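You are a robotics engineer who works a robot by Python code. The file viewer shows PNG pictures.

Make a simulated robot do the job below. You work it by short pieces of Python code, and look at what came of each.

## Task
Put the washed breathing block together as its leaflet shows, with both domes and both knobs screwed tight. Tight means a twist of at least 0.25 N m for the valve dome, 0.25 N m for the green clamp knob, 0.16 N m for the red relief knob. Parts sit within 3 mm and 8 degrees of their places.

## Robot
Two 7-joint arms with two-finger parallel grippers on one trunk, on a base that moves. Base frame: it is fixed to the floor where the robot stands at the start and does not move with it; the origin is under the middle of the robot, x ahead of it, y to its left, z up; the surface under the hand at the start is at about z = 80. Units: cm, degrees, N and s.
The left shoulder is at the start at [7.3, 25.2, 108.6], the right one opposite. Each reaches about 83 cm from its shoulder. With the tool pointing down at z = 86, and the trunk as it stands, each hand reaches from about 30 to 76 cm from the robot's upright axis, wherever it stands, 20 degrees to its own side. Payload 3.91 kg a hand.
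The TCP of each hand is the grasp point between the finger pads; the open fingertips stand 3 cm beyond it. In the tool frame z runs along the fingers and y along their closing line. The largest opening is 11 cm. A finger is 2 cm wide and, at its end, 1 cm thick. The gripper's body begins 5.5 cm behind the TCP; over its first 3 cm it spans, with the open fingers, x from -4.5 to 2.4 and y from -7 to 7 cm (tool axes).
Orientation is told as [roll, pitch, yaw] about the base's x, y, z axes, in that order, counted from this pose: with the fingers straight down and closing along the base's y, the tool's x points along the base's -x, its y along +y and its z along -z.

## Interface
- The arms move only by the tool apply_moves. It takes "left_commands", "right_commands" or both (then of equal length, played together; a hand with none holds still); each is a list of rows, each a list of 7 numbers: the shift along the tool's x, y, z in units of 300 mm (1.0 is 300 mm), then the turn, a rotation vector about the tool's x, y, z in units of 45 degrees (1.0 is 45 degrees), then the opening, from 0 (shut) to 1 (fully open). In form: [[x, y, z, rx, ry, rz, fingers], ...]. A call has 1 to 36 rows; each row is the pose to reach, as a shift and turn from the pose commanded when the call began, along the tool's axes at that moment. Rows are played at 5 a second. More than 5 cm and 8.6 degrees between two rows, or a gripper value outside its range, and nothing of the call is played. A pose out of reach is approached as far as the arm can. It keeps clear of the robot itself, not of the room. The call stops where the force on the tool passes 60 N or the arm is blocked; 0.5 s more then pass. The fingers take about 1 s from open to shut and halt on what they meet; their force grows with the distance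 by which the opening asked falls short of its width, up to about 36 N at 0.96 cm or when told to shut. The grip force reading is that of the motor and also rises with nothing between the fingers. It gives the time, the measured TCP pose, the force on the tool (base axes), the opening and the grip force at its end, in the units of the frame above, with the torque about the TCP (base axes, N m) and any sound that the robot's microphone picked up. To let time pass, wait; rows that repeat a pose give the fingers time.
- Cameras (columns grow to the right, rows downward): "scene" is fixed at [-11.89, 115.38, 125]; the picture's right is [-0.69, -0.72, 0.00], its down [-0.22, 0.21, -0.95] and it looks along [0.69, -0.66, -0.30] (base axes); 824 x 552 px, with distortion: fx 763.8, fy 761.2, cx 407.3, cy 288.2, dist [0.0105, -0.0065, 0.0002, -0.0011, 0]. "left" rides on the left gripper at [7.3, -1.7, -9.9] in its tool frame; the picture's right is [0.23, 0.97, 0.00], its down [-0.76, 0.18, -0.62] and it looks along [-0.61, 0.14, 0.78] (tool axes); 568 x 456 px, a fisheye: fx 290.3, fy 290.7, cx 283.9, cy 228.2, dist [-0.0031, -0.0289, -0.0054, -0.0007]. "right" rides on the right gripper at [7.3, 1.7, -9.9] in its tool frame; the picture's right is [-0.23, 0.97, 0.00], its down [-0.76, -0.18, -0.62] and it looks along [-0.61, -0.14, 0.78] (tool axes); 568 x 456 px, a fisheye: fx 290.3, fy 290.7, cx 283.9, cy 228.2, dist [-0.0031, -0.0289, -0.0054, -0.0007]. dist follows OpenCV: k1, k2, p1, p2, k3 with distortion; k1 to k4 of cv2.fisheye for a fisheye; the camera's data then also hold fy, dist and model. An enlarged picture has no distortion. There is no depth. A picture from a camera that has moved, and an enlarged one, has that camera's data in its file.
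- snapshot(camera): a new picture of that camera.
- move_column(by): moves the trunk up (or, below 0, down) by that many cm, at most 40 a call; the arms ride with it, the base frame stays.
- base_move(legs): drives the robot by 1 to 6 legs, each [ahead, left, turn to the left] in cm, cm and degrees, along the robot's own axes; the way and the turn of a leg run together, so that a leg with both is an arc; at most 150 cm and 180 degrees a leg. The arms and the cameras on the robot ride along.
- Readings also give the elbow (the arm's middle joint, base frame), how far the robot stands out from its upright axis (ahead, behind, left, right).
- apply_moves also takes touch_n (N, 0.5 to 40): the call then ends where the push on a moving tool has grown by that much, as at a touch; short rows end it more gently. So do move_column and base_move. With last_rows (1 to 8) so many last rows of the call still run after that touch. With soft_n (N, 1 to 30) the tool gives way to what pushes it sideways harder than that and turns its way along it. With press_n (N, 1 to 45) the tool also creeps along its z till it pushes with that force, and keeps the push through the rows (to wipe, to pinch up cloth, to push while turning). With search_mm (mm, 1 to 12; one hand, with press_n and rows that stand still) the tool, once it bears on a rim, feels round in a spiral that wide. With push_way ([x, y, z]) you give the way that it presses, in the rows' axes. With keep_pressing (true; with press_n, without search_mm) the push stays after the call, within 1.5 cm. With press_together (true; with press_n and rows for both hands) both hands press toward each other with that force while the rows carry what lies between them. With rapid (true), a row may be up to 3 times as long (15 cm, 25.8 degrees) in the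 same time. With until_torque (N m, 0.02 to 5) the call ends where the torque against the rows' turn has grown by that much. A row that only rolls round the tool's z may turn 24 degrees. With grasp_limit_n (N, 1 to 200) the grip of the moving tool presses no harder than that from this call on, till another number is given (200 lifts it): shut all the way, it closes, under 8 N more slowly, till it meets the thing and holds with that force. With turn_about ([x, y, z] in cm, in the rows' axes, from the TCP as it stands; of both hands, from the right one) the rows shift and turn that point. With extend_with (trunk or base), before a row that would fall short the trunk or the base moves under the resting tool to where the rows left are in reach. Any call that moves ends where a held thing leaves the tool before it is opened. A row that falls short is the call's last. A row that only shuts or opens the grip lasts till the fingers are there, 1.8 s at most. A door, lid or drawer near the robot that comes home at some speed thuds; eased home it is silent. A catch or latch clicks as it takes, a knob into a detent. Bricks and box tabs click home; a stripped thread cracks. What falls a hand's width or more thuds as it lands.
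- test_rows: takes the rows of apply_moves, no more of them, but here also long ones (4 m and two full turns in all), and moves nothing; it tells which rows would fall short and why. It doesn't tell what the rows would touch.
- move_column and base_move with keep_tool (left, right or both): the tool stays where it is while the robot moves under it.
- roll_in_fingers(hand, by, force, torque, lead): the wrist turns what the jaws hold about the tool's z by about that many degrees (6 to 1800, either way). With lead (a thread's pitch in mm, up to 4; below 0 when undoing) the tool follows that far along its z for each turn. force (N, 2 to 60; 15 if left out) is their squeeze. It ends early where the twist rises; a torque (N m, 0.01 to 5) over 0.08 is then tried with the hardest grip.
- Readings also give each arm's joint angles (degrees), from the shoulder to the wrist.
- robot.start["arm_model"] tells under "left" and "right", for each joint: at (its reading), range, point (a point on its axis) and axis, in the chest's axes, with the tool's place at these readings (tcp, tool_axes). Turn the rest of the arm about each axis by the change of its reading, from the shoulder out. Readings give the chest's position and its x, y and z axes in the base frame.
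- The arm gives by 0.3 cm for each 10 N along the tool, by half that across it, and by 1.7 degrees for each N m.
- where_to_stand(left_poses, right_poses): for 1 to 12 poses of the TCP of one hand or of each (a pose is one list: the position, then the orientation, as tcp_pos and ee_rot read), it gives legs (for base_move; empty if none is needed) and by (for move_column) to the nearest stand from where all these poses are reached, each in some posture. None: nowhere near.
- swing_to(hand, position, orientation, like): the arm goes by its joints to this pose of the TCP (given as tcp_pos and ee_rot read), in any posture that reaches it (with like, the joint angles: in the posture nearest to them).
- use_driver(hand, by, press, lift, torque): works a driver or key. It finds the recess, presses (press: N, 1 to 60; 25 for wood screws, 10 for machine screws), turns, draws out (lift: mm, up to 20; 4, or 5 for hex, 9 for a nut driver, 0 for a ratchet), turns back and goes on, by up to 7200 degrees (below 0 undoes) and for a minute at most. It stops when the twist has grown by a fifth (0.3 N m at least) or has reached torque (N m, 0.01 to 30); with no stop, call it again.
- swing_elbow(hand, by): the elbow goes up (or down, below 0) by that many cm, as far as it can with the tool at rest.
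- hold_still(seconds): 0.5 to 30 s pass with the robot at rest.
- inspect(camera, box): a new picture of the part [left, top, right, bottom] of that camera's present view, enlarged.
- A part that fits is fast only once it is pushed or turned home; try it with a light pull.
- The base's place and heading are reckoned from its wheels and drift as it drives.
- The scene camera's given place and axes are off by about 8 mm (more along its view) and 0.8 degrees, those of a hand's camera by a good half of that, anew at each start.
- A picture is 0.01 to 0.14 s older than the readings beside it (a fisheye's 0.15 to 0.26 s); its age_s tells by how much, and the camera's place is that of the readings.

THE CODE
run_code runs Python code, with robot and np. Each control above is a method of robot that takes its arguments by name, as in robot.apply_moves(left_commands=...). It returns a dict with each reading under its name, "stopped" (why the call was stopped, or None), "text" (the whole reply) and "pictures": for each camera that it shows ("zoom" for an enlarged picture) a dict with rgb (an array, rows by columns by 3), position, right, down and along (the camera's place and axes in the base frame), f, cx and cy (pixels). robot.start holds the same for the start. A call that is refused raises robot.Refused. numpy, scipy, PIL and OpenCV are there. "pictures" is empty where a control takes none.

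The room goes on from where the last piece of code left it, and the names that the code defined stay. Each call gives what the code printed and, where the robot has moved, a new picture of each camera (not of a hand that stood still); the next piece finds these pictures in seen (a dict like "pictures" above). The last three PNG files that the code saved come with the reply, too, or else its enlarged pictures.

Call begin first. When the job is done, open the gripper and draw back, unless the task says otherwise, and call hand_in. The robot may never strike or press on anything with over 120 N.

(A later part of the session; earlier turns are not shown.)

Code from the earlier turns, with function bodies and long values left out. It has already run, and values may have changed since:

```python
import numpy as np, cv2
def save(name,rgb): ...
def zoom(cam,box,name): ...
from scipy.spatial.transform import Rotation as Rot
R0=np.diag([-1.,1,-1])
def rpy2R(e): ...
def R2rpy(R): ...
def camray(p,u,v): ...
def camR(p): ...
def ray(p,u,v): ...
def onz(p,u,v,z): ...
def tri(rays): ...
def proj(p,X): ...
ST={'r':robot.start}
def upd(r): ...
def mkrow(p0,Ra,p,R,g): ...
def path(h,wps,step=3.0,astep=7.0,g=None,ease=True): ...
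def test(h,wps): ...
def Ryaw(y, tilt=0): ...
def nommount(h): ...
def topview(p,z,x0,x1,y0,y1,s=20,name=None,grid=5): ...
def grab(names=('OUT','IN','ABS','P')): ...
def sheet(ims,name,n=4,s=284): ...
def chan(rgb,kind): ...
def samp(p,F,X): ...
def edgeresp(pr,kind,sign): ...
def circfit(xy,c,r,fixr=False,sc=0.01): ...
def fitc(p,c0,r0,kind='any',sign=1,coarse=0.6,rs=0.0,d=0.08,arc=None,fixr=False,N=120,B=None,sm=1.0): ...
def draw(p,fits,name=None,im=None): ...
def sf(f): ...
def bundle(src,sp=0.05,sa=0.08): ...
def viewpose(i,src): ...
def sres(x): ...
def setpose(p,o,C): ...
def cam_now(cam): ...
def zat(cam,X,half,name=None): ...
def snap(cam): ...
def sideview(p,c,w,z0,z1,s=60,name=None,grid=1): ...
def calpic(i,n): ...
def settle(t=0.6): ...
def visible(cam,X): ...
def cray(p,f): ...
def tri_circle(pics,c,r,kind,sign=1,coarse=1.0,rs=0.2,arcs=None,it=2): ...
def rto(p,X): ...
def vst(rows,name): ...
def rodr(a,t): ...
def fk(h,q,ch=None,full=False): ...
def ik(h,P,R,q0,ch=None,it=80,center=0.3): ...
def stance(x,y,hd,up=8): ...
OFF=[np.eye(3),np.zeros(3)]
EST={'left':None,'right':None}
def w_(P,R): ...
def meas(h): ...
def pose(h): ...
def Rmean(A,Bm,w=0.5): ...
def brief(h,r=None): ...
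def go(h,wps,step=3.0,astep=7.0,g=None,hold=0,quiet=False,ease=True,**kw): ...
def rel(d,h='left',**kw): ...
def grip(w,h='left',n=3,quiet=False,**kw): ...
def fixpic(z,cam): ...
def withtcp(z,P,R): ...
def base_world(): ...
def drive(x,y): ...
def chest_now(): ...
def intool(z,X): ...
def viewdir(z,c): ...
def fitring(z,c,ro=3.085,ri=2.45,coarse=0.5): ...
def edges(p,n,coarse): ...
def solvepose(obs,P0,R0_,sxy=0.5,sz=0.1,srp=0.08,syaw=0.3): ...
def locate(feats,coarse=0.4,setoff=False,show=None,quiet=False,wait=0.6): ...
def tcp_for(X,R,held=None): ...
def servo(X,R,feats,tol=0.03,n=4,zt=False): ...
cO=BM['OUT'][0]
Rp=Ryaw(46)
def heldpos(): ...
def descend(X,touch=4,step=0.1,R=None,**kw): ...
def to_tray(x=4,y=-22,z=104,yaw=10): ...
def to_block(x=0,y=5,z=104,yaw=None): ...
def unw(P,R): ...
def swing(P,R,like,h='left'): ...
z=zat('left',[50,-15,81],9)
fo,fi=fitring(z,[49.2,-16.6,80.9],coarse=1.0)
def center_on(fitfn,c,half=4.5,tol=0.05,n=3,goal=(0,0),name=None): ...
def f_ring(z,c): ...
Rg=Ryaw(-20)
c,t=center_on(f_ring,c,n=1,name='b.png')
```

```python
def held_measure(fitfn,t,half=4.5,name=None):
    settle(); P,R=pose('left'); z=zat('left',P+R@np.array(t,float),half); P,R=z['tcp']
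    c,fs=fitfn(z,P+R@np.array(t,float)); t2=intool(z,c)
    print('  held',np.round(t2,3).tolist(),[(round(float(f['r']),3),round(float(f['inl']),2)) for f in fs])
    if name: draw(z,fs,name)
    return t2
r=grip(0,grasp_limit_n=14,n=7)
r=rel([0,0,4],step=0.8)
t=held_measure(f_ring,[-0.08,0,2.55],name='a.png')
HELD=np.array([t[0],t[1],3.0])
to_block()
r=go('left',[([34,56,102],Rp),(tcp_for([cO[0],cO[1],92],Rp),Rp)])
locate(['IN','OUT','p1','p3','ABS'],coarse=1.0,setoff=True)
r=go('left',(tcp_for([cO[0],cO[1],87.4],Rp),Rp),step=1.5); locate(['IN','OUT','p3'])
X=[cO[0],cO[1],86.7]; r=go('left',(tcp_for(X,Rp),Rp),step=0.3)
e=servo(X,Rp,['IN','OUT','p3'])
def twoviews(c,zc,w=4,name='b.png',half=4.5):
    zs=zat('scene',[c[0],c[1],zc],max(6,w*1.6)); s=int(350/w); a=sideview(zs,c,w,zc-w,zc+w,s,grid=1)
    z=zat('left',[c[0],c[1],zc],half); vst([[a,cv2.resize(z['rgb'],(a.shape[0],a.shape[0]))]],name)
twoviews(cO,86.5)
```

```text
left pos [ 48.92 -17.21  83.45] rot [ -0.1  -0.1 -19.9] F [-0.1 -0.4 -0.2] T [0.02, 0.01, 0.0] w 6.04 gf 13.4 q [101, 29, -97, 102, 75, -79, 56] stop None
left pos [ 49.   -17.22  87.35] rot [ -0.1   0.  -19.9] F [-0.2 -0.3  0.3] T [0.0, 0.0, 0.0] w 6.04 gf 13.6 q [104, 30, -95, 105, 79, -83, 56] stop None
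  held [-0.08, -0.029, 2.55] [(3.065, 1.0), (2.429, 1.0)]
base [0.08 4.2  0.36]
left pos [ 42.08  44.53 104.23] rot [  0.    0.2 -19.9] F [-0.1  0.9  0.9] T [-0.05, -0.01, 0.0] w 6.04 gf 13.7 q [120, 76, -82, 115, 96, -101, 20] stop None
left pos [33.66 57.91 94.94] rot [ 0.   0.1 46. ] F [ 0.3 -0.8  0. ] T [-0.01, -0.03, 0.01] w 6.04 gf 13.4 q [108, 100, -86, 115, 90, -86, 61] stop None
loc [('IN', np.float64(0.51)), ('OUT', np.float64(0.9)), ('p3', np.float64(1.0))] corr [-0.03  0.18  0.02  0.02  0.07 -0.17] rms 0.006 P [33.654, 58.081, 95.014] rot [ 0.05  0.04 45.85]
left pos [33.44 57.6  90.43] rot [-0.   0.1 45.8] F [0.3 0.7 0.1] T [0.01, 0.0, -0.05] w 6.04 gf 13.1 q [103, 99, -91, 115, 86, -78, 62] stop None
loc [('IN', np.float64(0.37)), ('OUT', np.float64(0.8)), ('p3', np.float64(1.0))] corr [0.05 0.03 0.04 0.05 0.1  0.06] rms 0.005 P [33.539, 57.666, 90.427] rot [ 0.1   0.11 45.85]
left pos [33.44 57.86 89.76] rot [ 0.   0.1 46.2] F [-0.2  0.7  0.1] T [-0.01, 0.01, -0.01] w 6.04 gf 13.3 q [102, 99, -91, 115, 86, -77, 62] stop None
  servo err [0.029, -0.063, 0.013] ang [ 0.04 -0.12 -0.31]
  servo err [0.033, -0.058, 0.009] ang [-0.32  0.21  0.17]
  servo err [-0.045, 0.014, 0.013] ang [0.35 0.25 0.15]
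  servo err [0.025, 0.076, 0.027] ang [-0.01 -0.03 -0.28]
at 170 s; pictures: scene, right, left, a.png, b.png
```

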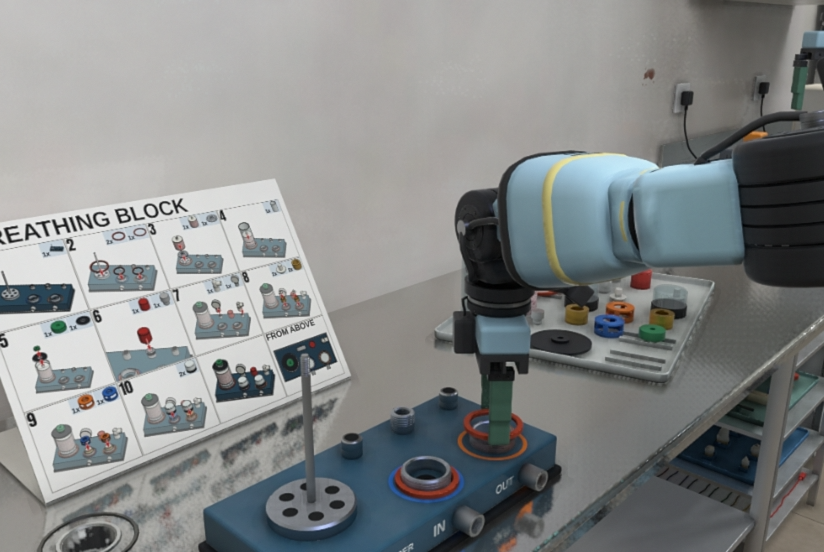

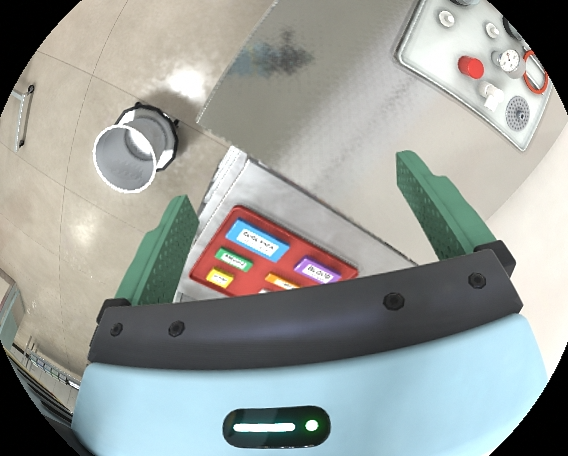

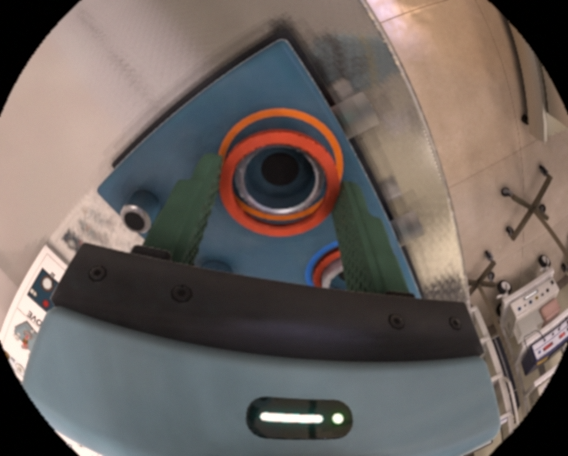

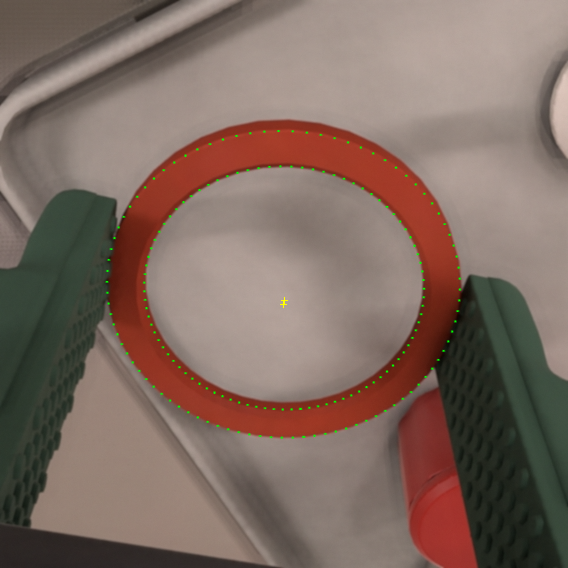

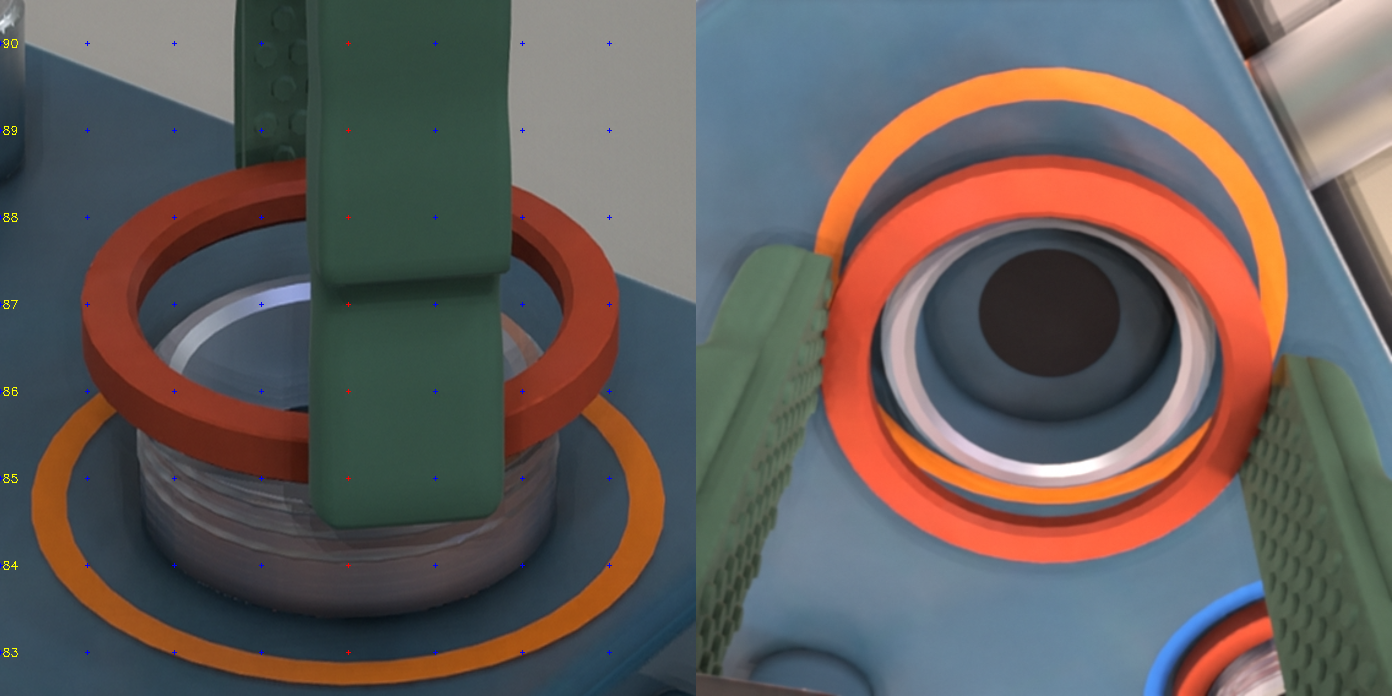

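```python
def servo(X,R,feats,tol=0.035,n=4,gain=0.85):
    for k in range(n):
        if locate(feats,quiet=True) is None: return None
        P,Rc=pose('left'); e=np.array(X)-(P+Rc@HELD); ea=Rot.from_matrix(R@Rc.T).as_rotvec(degrees=True)
        print('  servo err',np.round(e,3).tolist(),'ang',ea)
        big=np.hypot(ea[0],ea[1])>0.55 or abs(ea[2])>1
        if (np.hypot(e[0],e[1])<tol and not big) or k==n-1: return e
        Rn=R if big else Rc
        go('left',(tcp_for(P+Rc@HELD+gain*np.array([e[0],e[1],0]),Rn),Rn),hold=2,quiet=True)
e=servo(X,Rp,['IN','OUT','p3'])
r=descend([cO[0],cO[1],84.55],touch=4)
if heldpos()[2]<85.05:
    grip(7.2,n=4); rel([0,0,8],step=2)
zs=zat('scene',[33.5,63,86],11,'a.png')
```

```text
servo err [0.026, 0.075, 0.026] ang [ 0.03 -0.02 -0.26]
  servo err [-0.046, 0.015, 0.015] ang [-0.01 -0.15 -0.34]
  servo err [0.036, 0.065, 0.026] ang [ 0.19 -0.11 -0.22]
  servo err [-0.037, 0.012, 0.026] ang [ 0.03 -0.13 -0.31]
left pos [33.48 57.71 89.06] rot [ 0.   0.1 46.2] F [-0.6  0.2  0.5] T [0.01, -0.01, -0.03] w 6.04 gf 13.2 q [102, 99, -92, 114, 86, -76, 62] stop stopped in row 10 (left hand): the force on the tool changed by as much as was asked; the commanded pose now lies on the row's line, as far along as the tool got
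   >> stopped in row 10 (left hand): the force on the tool changed by as much as was asked; the commanded pose now lies on the row's line, as far along as the tool got
  held bottom at [33.55 57.74 86.06]
at 177 s; pictures: scene, left, a.png
```

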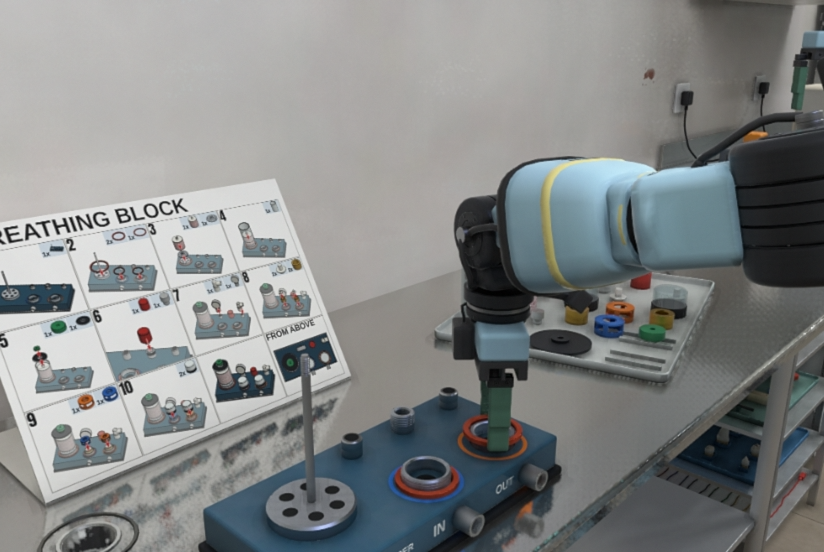

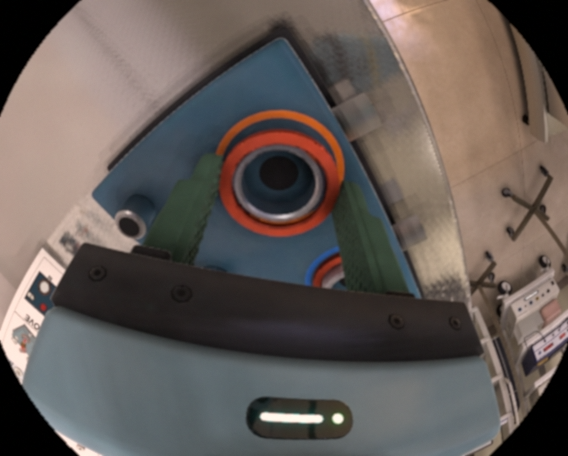

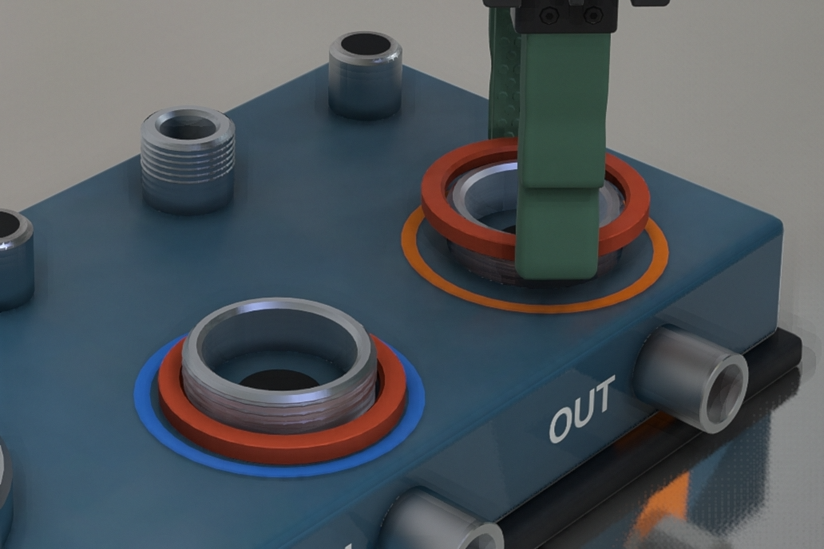

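```python
locate(['IN','OUT','p3']); print('offset',heldpos()-cO)
t=held_measure(f_ring,[-0.08,0,2.55])
twoviews(cO,86)
```

```text
loc [('IN', np.float64(0.37)), ('OUT', np.float64(0.47)), ('p3', np.float64(1.0))] corr [ 0.04  0.13 -0.04  0.01  0.06 -0.01] rms 0.008 P [33.524, 57.876, 89.032] rot [-0.08  0.29 46.24]
offset [-0.03  0.03  1.2 ]
  held [-0.079, -0.028, 2.55] [(3.082, 1.0), (2.427, 0.92)]
at 178 s; pictures: scene, b.png
```

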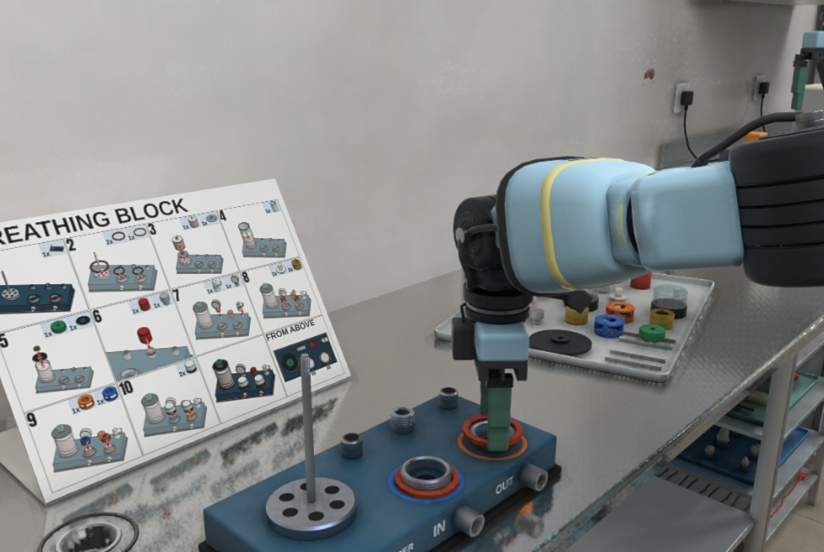

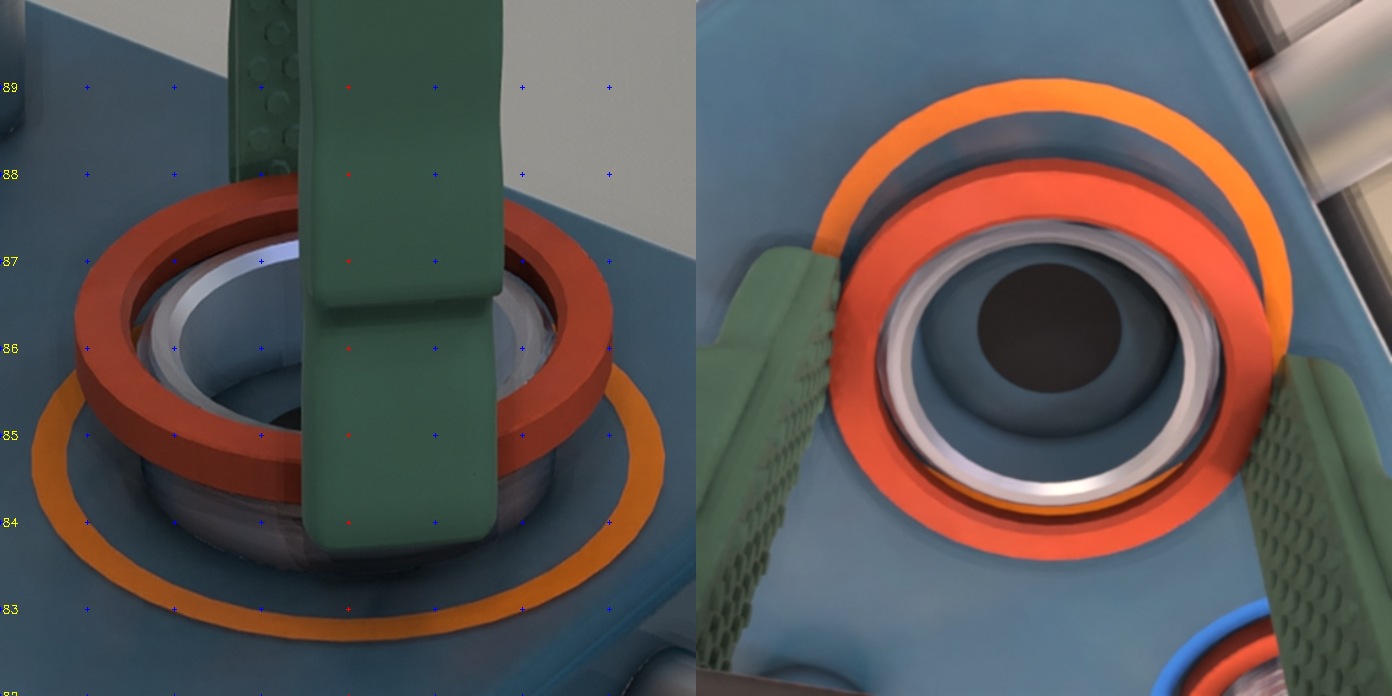

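```python
h=heldpos(); r=descend([h[0]-0.015,h[1]-0.06,h[2]-0.25],touch=6,step=0.07)
h=heldpos(); r=descend([h[0],h[1],84.55],touch=6)
if heldpos()[2]<85.05:
    grip(7.2,n=4); rel([0,0,8],step=2)
zs=zat('scene',[33.5,63,86],11,'a.png')
```

```text
left pos [33.51 57.93 88.72] rot [ 0.   0.3 46.3] F [-0.6 -3.2  1.4] T [-0.14, 0.01, 0.0] w 6.04 gf 13.3 q [101, 99, -92, 114, 86, -75, 62] stop None
  held bottom at [33.58 57.84 85.78]
left pos [33.36 57.75 87.9 ] rot [ 0.1  0.2 46.2] F [-2.1 -1.8  0.6] T [-0.02, -0.02, -0.04] w 6.04 gf 13.7 q [100, 98, -92, 114, 85, -74, 62] stop stopped in row 13 (left hand): the force on the tool changed by as much as was asked; the commanded pose now lies on the row's line, as far along as the tool got
   >> stopped in row 13 (left hand): the force on the tool changed by as much as was asked; the commanded pose now lies on the row's line, as far along as the tool got
  held bottom at [33.42 57.78 84.9 ]
left pos [33.43 57.91 87.82] rot [ 0.1  0.2 46.2] F [ 0.2 -0.1  0.2] T [-0.01, 0.0, -0.01] w 7.25 gf 0.1 q [100, 98, -92, 114, 85, -74, 62] stop None
left pos [33.27 57.88 95.8 ] rot [-0.   0.3 46.4] F [-0.2  0.1  0.3] T [0.0, 0.0, -0.03] w 7.25 gf 0.0 q [104, 101, -82, 116, 91, -87, 62] stop None
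at 185 s; pictures: scene, left, a.png
```

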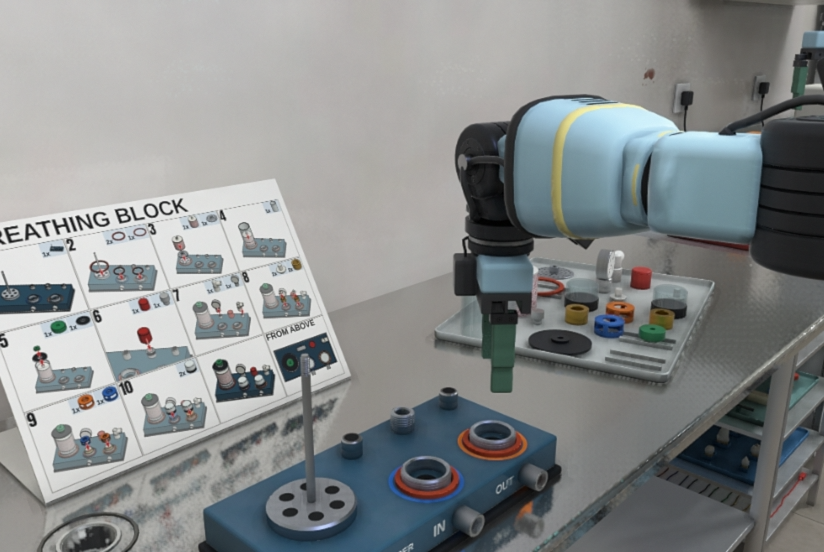

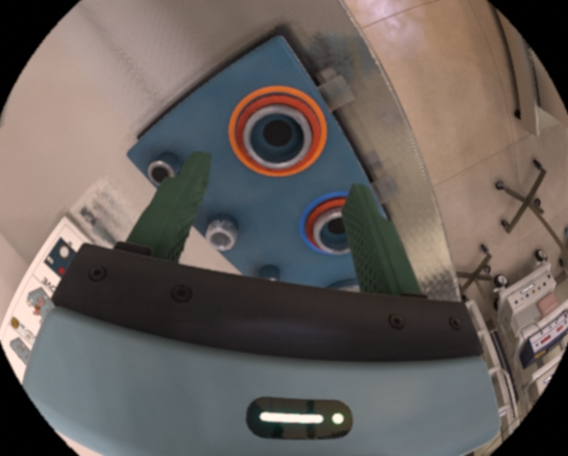

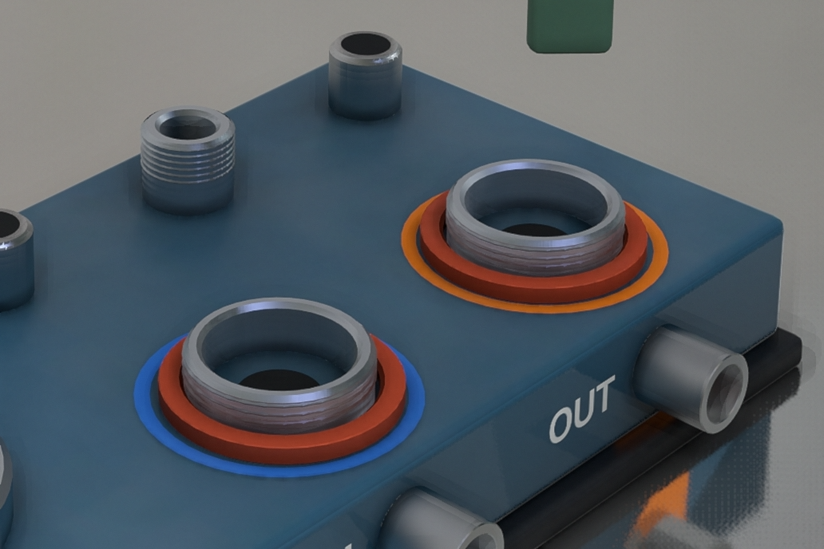

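```python
to_tray(7,-24,yaw=17)
Rg=Ryaw(17); cL=np.array([68.25,2.45,81.55])
print(test('left',[([66,2.5,98],Rg),([68.25,2.45,84],Rg)]))
r=go('left',([68.2,2.45,95],Rg),g=10.7/11); settle()
def f_ringL(z,c):
    a=viewdir(z,c)
    fo=fitc(z,c,4.8,'red',1,coarse=0.7,rs=0.1,arc=(a-60,a+60)); fi=fitc(z,c,4.1,'red',-1,coarse=0.7,rs=0.1,arc=(a+110,a+250))
    return (fo['c']+fi['c'])/2,[fo,fi]
cL,t=center_on(f_ringL,cL,half=7,n=1,name='a.png')
z=zat('left',cL,13); topview(z,81,57,80,-12,18,30,'b.png',grid=1)
```

```text
base [  7.43 -24.42  -0.11]
left pos [ 48.8   17.89 104.  ] rot [ 0.3 -0.1 16.9] F [-0.2 -0.8  0.1] T [-0.03, 0.02, 0.0] w 7.25 gf 0.1 q [108, 78, -70, 114, 94, -103, 53] stop None
every row is in reach
left pos [68.26  2.55 94.9 ] rot [-0.  -0.1 16.9] F [-0.3  0.5 -0.9] T [-0.01, -0.01, -0.03] w 10.73 gf 0.1 q [105, 36, -76, 73, 80, -95, 52] stop None
  part at [68.42  2.48 81.55] in tool [-0.121, -0.106, 13.346] [(np.float64(4.953), np.float64(1.0)), (np.float64(4.078), np.float64(1.0))]
at 196 s; pictures: scene, right, left, a.png, b.png
```

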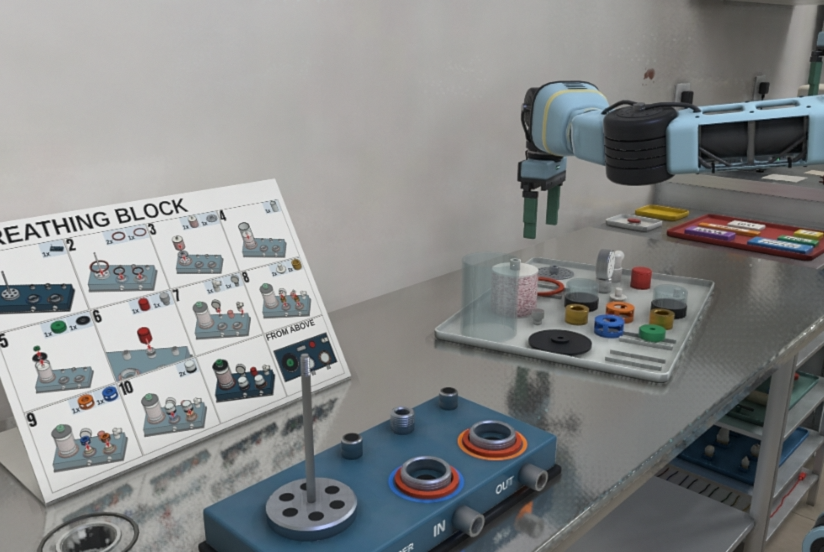

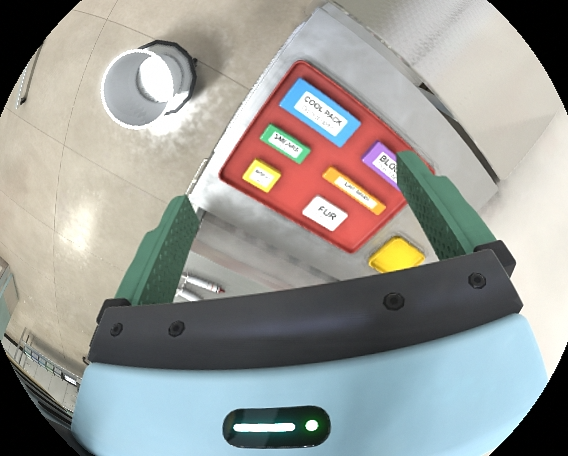

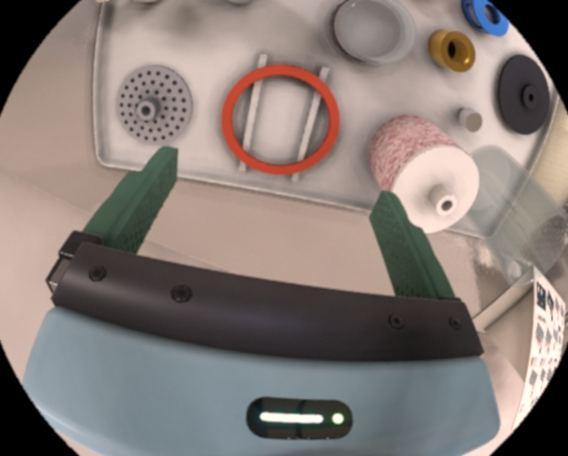

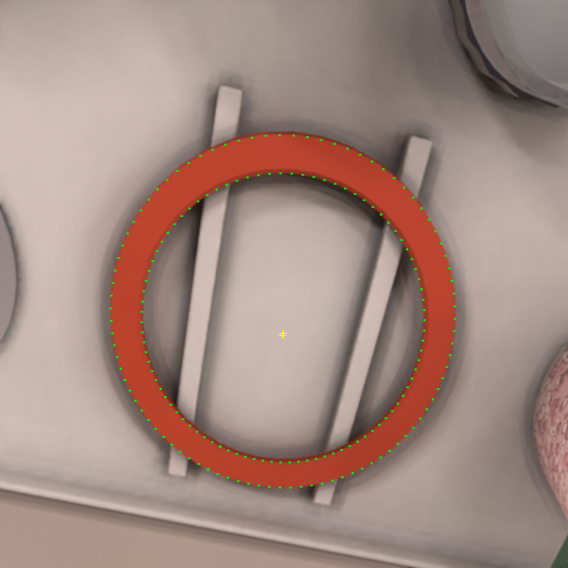

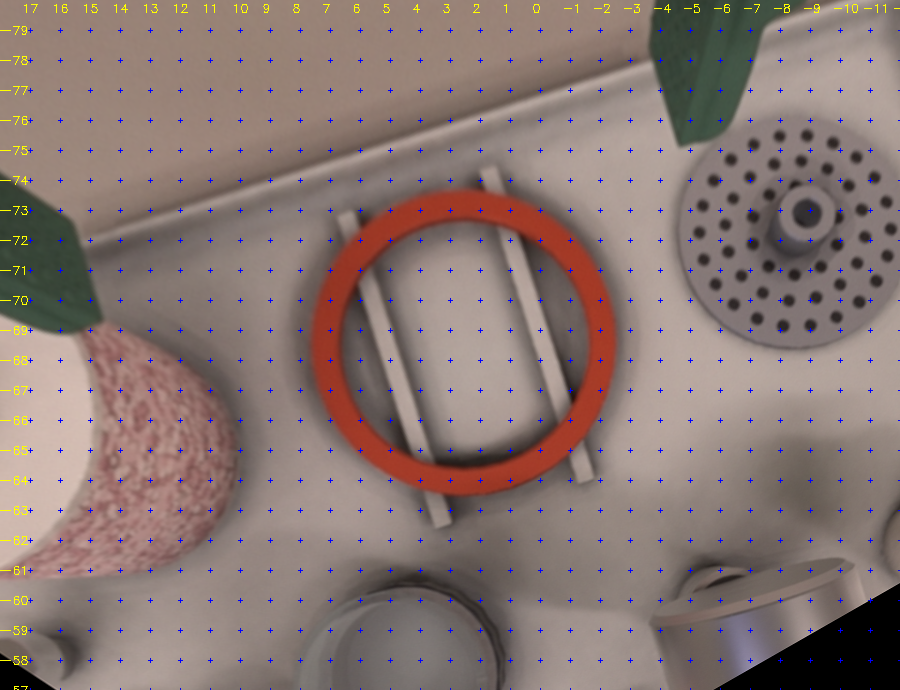

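```python
def f_ringL(z,c):
    a=viewdir(z,c)
    fo=fitc(z,c,4.95,'red',1,coarse=0.6,rs=0.08,arc=(a-60,a+60)); fi=fitc(z,c,4.08,'red',-1,coarse=0.6,rs=0.08,arc=(a+110,a+250))
    return (fo['c']+fi['c'])/2,[fo,fi]
Rg=Ryaw(3)
r=go('left',([cL[0],cL[1],92],Rg),g=1.0); r=go('left',([cL[0],cL[1],85.6],Rg),step=1.2)
cL,t=center_on(f_ringL,cL,half=6.5,tol=0.08)
P,R=pose('left'); r=go('left',([P[0],P[1],83.97],R),step=0.15,touch_n=2.5,ease=False)
cL,t=center_on(f_ringL,cL,half=6.5,n=1)
if not r['stopped']:
    grip(0,grasp_limit_n=14,n=6); rel([0,0,2],step=0.5)
    t=held_measure(f_ringL,t,half=6.5,name='a.png')
    zs=zat('scene',[68.4,2.5,84],10,'b.png')
```

```text
left pos [68.6   2.33 92.03] rot [0.3 0.1 3.1] F [-0.8  0.8 -0.7] T [0.01, -0.03, 0.02] w 11.01 gf 0.0 q [104, 35, -79, 71, 80, -92, 38] stop None
left pos [68.39  2.48 85.65] rot [0.3 0.1 3.1] F [-0.3 -1.2  0.2] T [0.01, -0.03, -0.01] w 11.01 gf 0.1 q [98, 34, -80, 68, 77, -86, 37] stop None
  part at [68.44  2.52 81.55] in tool [-0.005, 0.046, 4.099] [(np.float64(4.973), np.float64(1.0)), (np.float64(4.071), np.float64(1.0))]
left pos [68.39  2.6  83.85] rot [0.3 0.  3.1] F [0.  0.  0.3] T [0.01, 0.03, 0.0] w 11.01 gf 0.1 q [96, 33, -80, 67, 76, -84, 36] stop None
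  part at [68.41  2.42 81.55] in tool [-0.025, -0.101, 2.391] [(np.float64(4.959), np.float64(1.0)), (np.float64(4.05), np.float64(1.0))]
left pos [68.43  2.57 83.86] rot [0.3 0.1 3.1] F [ 0.4  0.4 -0.6] T [0.0, 0.02, -0.02] w 9.92 gf 13.3 q [96, 33, -80, 67, 76, -84, 36] stop None
left pos [68.5   2.64 85.9 ] rot [0.2 0.2 3.2] F [-0.2  0.8 -1.1] T [0.0, 0.01, 0.0] w 9.92 gf 13.3 q [99, 34, -81, 69, 78, -86, 37] stop None
  held [0.045, -0.018, 2.392] [(4.977, 0.97), (4.05, 1.0)]
at 208 s; pictures: scene, left, a.png, b.png
```

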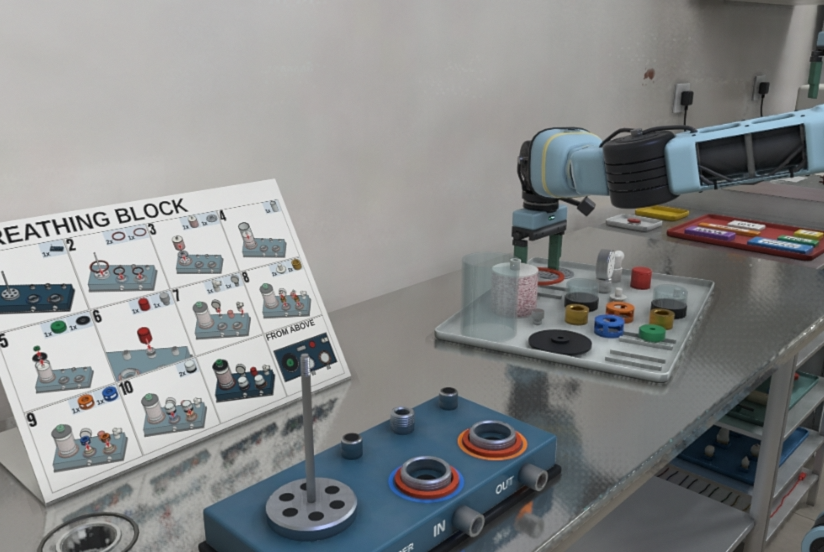

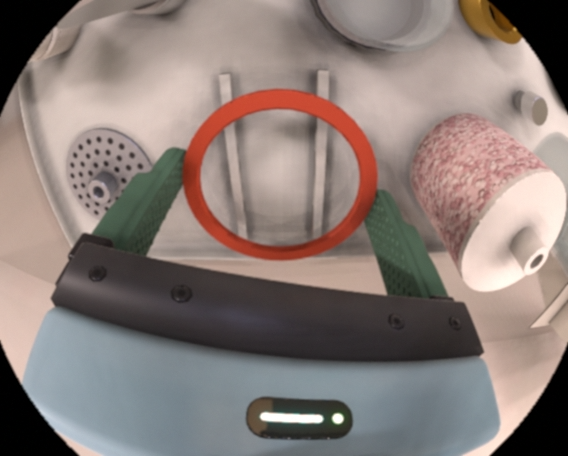

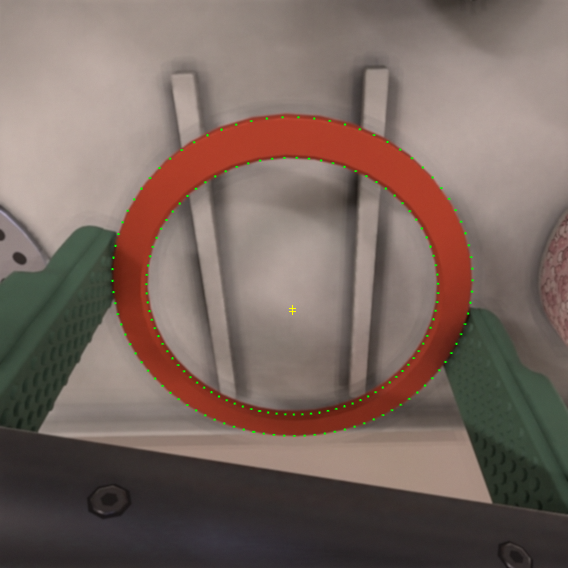

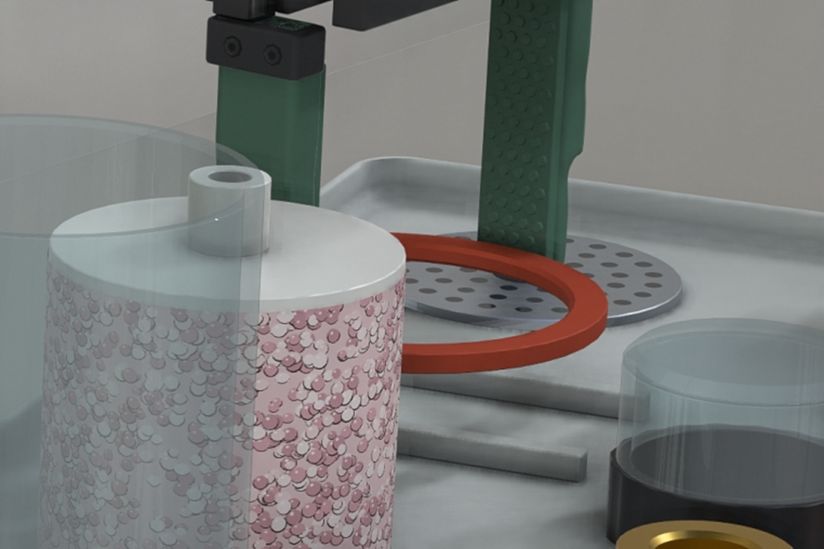

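```python
HELD=np.array([t[0],t[1],2.88])
r=rel([0,0,16],step=2.5)
to_block(0,-8,yaw=0)
Rt=Ryaw(0,-38)
q0=ST['r']['left_joint angles']
for P,R in [([47,39,84],R0),([45,39,90],Rt),([44.5,39,83],Rt)]:
    q0,e,mg=ik('left',P,R,q0,center=0.05); print(np.round(q0),e,mg)
print(test('left',[([47,39,100],R0),([47,39,84],R0),([47,39,90],R0),([45,39,90],Rt),([44.5,39,83],Rt)]))
r=go('left',[([47,39,102],R0),([47,39,90],R0)]); settle()
p=snap('left'); topview(p,80,35,62,22,56,22,'a.png',grid=2)
```

```text
left pos [ 68.57   2.6  101.93] rot [0.3 0.1 3.2] F [-0.1  0.6  0.2] T [0.0, 0.01, 0.0] w 9.92 gf 13.3 q [112, 35, -75, 71, 83, -102, 38] stop None
base [ 0.16 -8.25 -0.31]
left pos [ 42.01  31.84 103.98] rot [-0.5  0.3 -0.1] F [ 0.3 -0.2  0.5] T [0.01, 0.03, 0.01] w 9.92 gf 13.6 q [107, 75, -68, 114, 95, -104, 39] stop None
[ 88.  71. -78.  93.  81. -78.  22.] 4.985265524524352e-14 37.42770616918503
[ 78.  94. -75. 121.  52. -39.  47.] 6.71370062987232e-14 22.739446978639307
[ 69.  89. -77. 116.  37. -33.  58.] 2.178701847832473e-14 27.72346781546959
every row is in reach
left pos [47.07 38.79 89.95] rot [ 0.   0.  -0.1] F [ 0.   0.1 -0.1] T [-0.03, -0.01, -0.01] w 9.92 gf 13.1 q [93, 73, -75, 97, 83, -85, 23] stop None
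at 219 s; pictures: scene, right, left, a.png
```

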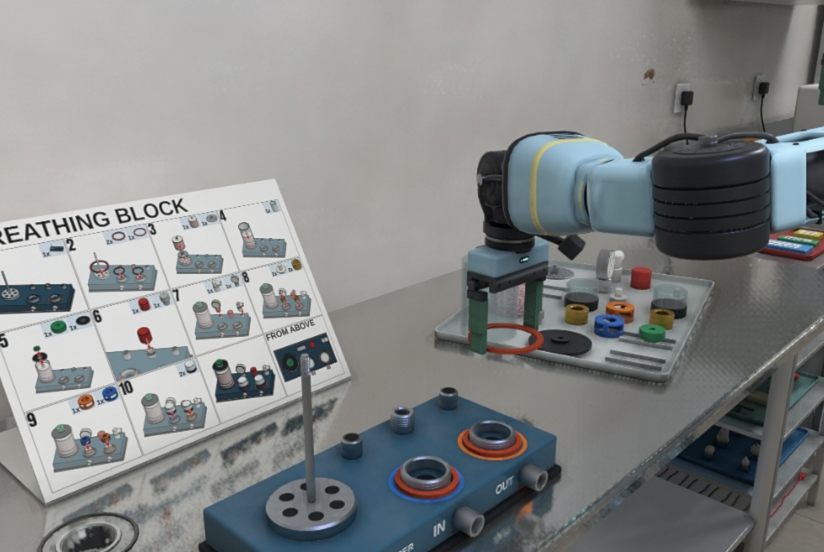

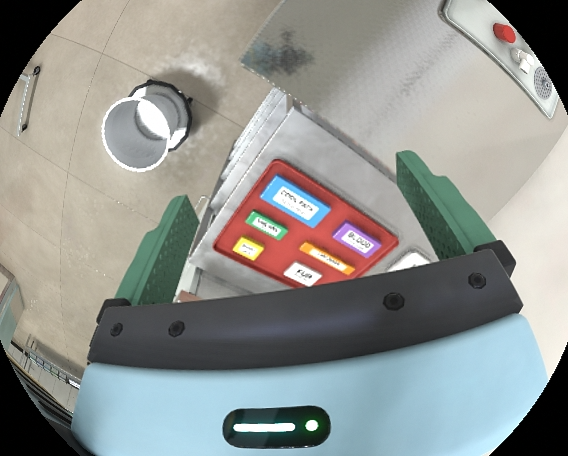

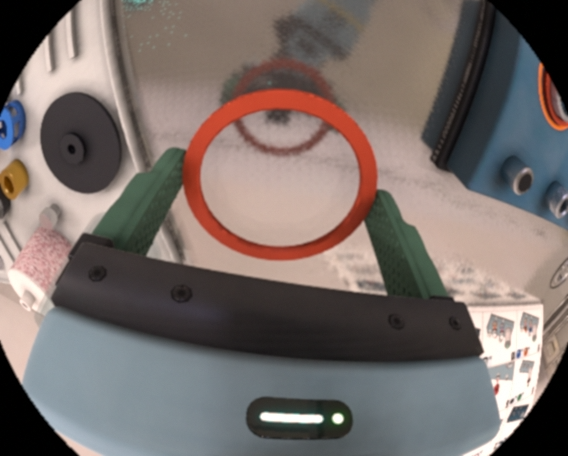

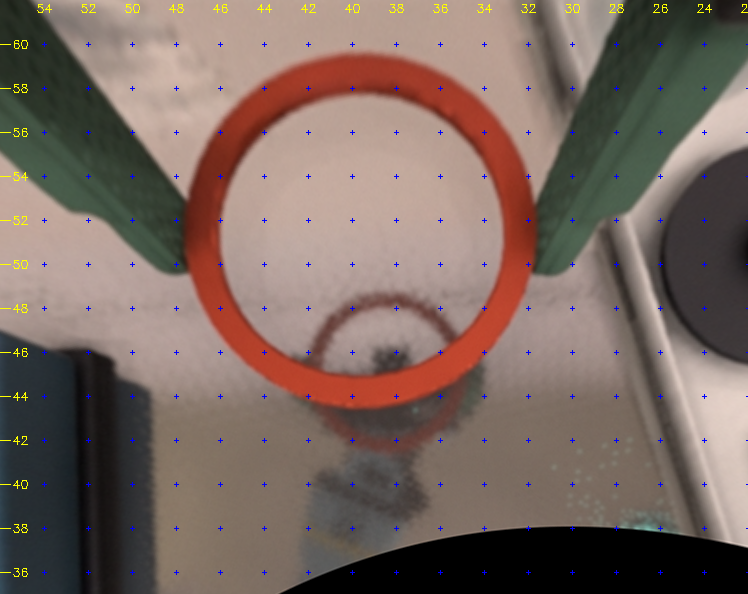

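```python
r=go('left',([47,39,84.2],R0),step=1.5)
r=rel([0,0,-1.8],step=0.12,touch_n=2.5,ease=False)
ZT=meas('left')[0][2]-3; print('table z',ZT)
grip(11,n=4); rel([0,0,3],step=1)
cR,t=center_on(f_ringL,[47,39,ZT+0.53],half=6.5,n=1)
zs=zat('scene',cR,9); sideview(zs,cR,6,77,84,70,'a.png')
CORNER=np.array([0.76,0,2.76])  # centre of the fingertip's rounded lower corner (radius about 0.25)
def tiltpose(c,z,Rt): return np.array([c[0],c[1],z])-Rt@CORNER
r=go('left',[([47,39,90],R0),(tiltpose(cR,ZT+4,Rt),Rt)],step=2); settle()
zs=zat('scene',cR+[-5,0,5],16,'b.png')
```

```text
left pos [47.15 38.98 84.38] rot [ 0.   0.  -0.1] F [ 0.4 -1.1 -0.3] T [0.03, 0.01, 0.01] w 9.92 gf 12.6 q [87, 71, -76, 93, 81, -78, 22] stop None
left pos [47.06 39.14 83.03] rot [ 0.1 -0.  -0. ] F [-0.1  0.5  0.3] T [0.0, 0.0, -0.03] w 9.92 gf 13.2 q [86, 70, -77, 92, 80, -76, 22] stop stopped in row 14 (left hand): the force on the tool changed by as much as was asked; the commanded pose now lies on the row's line, as far along as the tool got
   >> stopped in row 14 (left hand): the force on the tool changed by as much as was asked; the commanded pose now lies on the row's line, as far along as the tool got
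table z 80.03
left pos [47.2  38.93 83.08] rot [ 0.1 -0.1 -0. ] F [ 0.5 -0.1  1. ] T [-0.04, -0.04, 0.06] w 11.0 gf 0.2 q [86, 70, -77, 92, 80, -76, 22] stop None
left pos [47.   39.11 85.89] rot [ 0.1 -0.  -0. ] F [0.9 0.2 1.1] T [0.0, 0.04, 0.02] w 11.01 gf 0.1 q [88, 72, -75, 94, 81, -80, 22] stop None
  part at [47.02 38.96 80.56] in tool [0.021, -0.087, 5.331] [(np.float64(4.904), np.float64(1.0)), (np.float64(4.016), np.float64(1.0))]
left pos [45.97 38.79 86.67] rot [ -0.1 -37.9  -0. ] F [-0.1 -0.3  0.6] T [0.0, 0.01, 0.02] w 11.01 gf 0.1 q [75, 90, -77, 117, 46, -37, 50] stop None
at 231 s; pictures: scene, left, a.png, b.png
```

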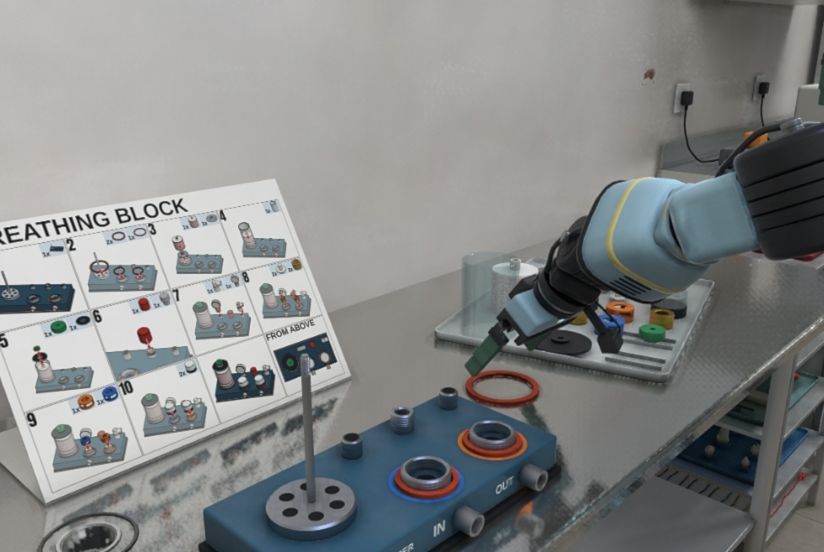

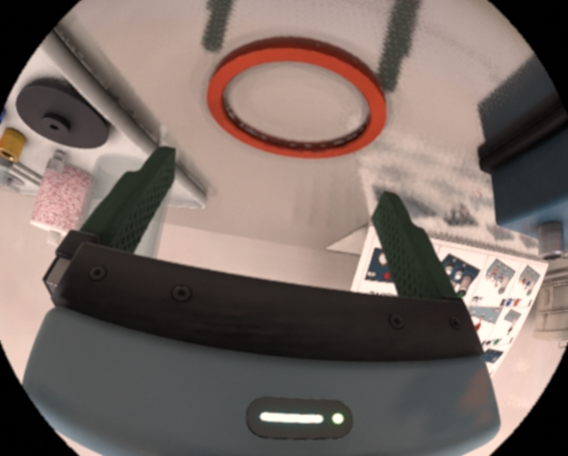

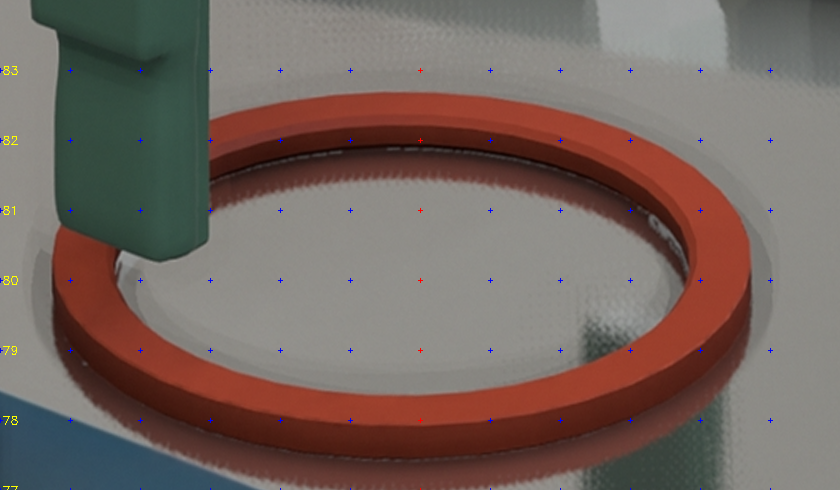

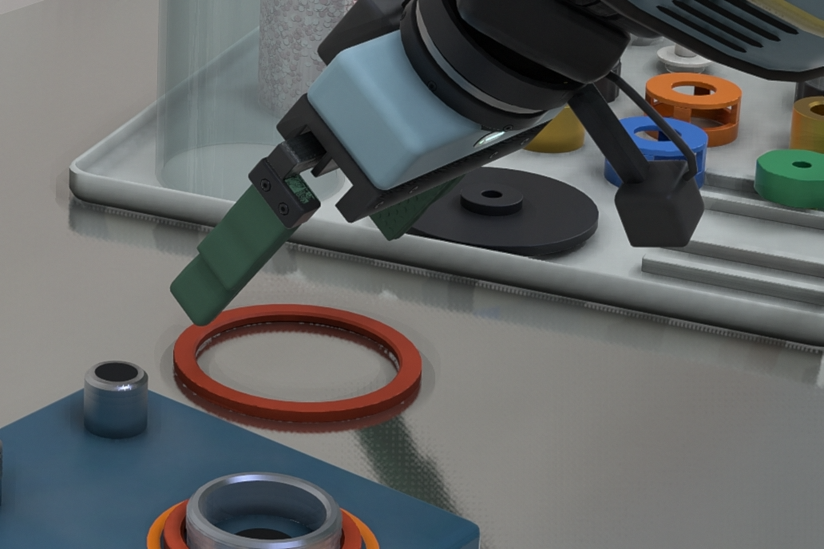

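```python
def scaled(z,f,r):
    o=z['position']; return o+(f['c']-o)*r/f['r']
def f_ringT(z,c):
    a=viewdir(z,c)
    fo=fitc(z,c,4.97,'red',1,coarse=0.6,rs=0.2,arc=[(a-95,a+95)],d=0.12); 
    return scaled(z,fo,4.97),[fo]
cR=np.array([47.1,38.98,80.42])
z=zat('left',cR,7); c2,fs=f_ringT(z,cR); print(sf(fs[0]),c2); a=draw(z,fs)
r=go('left',(tiltpose(cR,ZT+1.3,Rt),Rt),step=0.7); settle()
z=zat('left',cR,7); c2,fs=f_ringT(z,cR); print(sf(fs[0]),c2,'corner',z['tcp'][0]+z['tcp'][1]@CORNER); b=draw(z,fs)
sheet([a,b],'a.png',n=2,s=568)
```

```text
c [47.146, 38.977, 80.42] r 4.954 inl 0.92 rms 0.009 [47.19 38.98 80.39]
left pos [46.05 39.04 84.1 ] rot [  0.  -37.9  -0. ] F [-0.1  0.2 -0.4] T [0.04, 0.04, -0.03] w 11.01 gf 0.0 q [73, 88, -78, 114, 42, -34, 53] stop None
c [47.314, 38.97, 80.42] r 4.984 inl 0.84 rms 0.012 [47.28 38.97 80.44] corner [47.16 39.02 81.47]
at 233 s; pictures: scene, left, a.png
```

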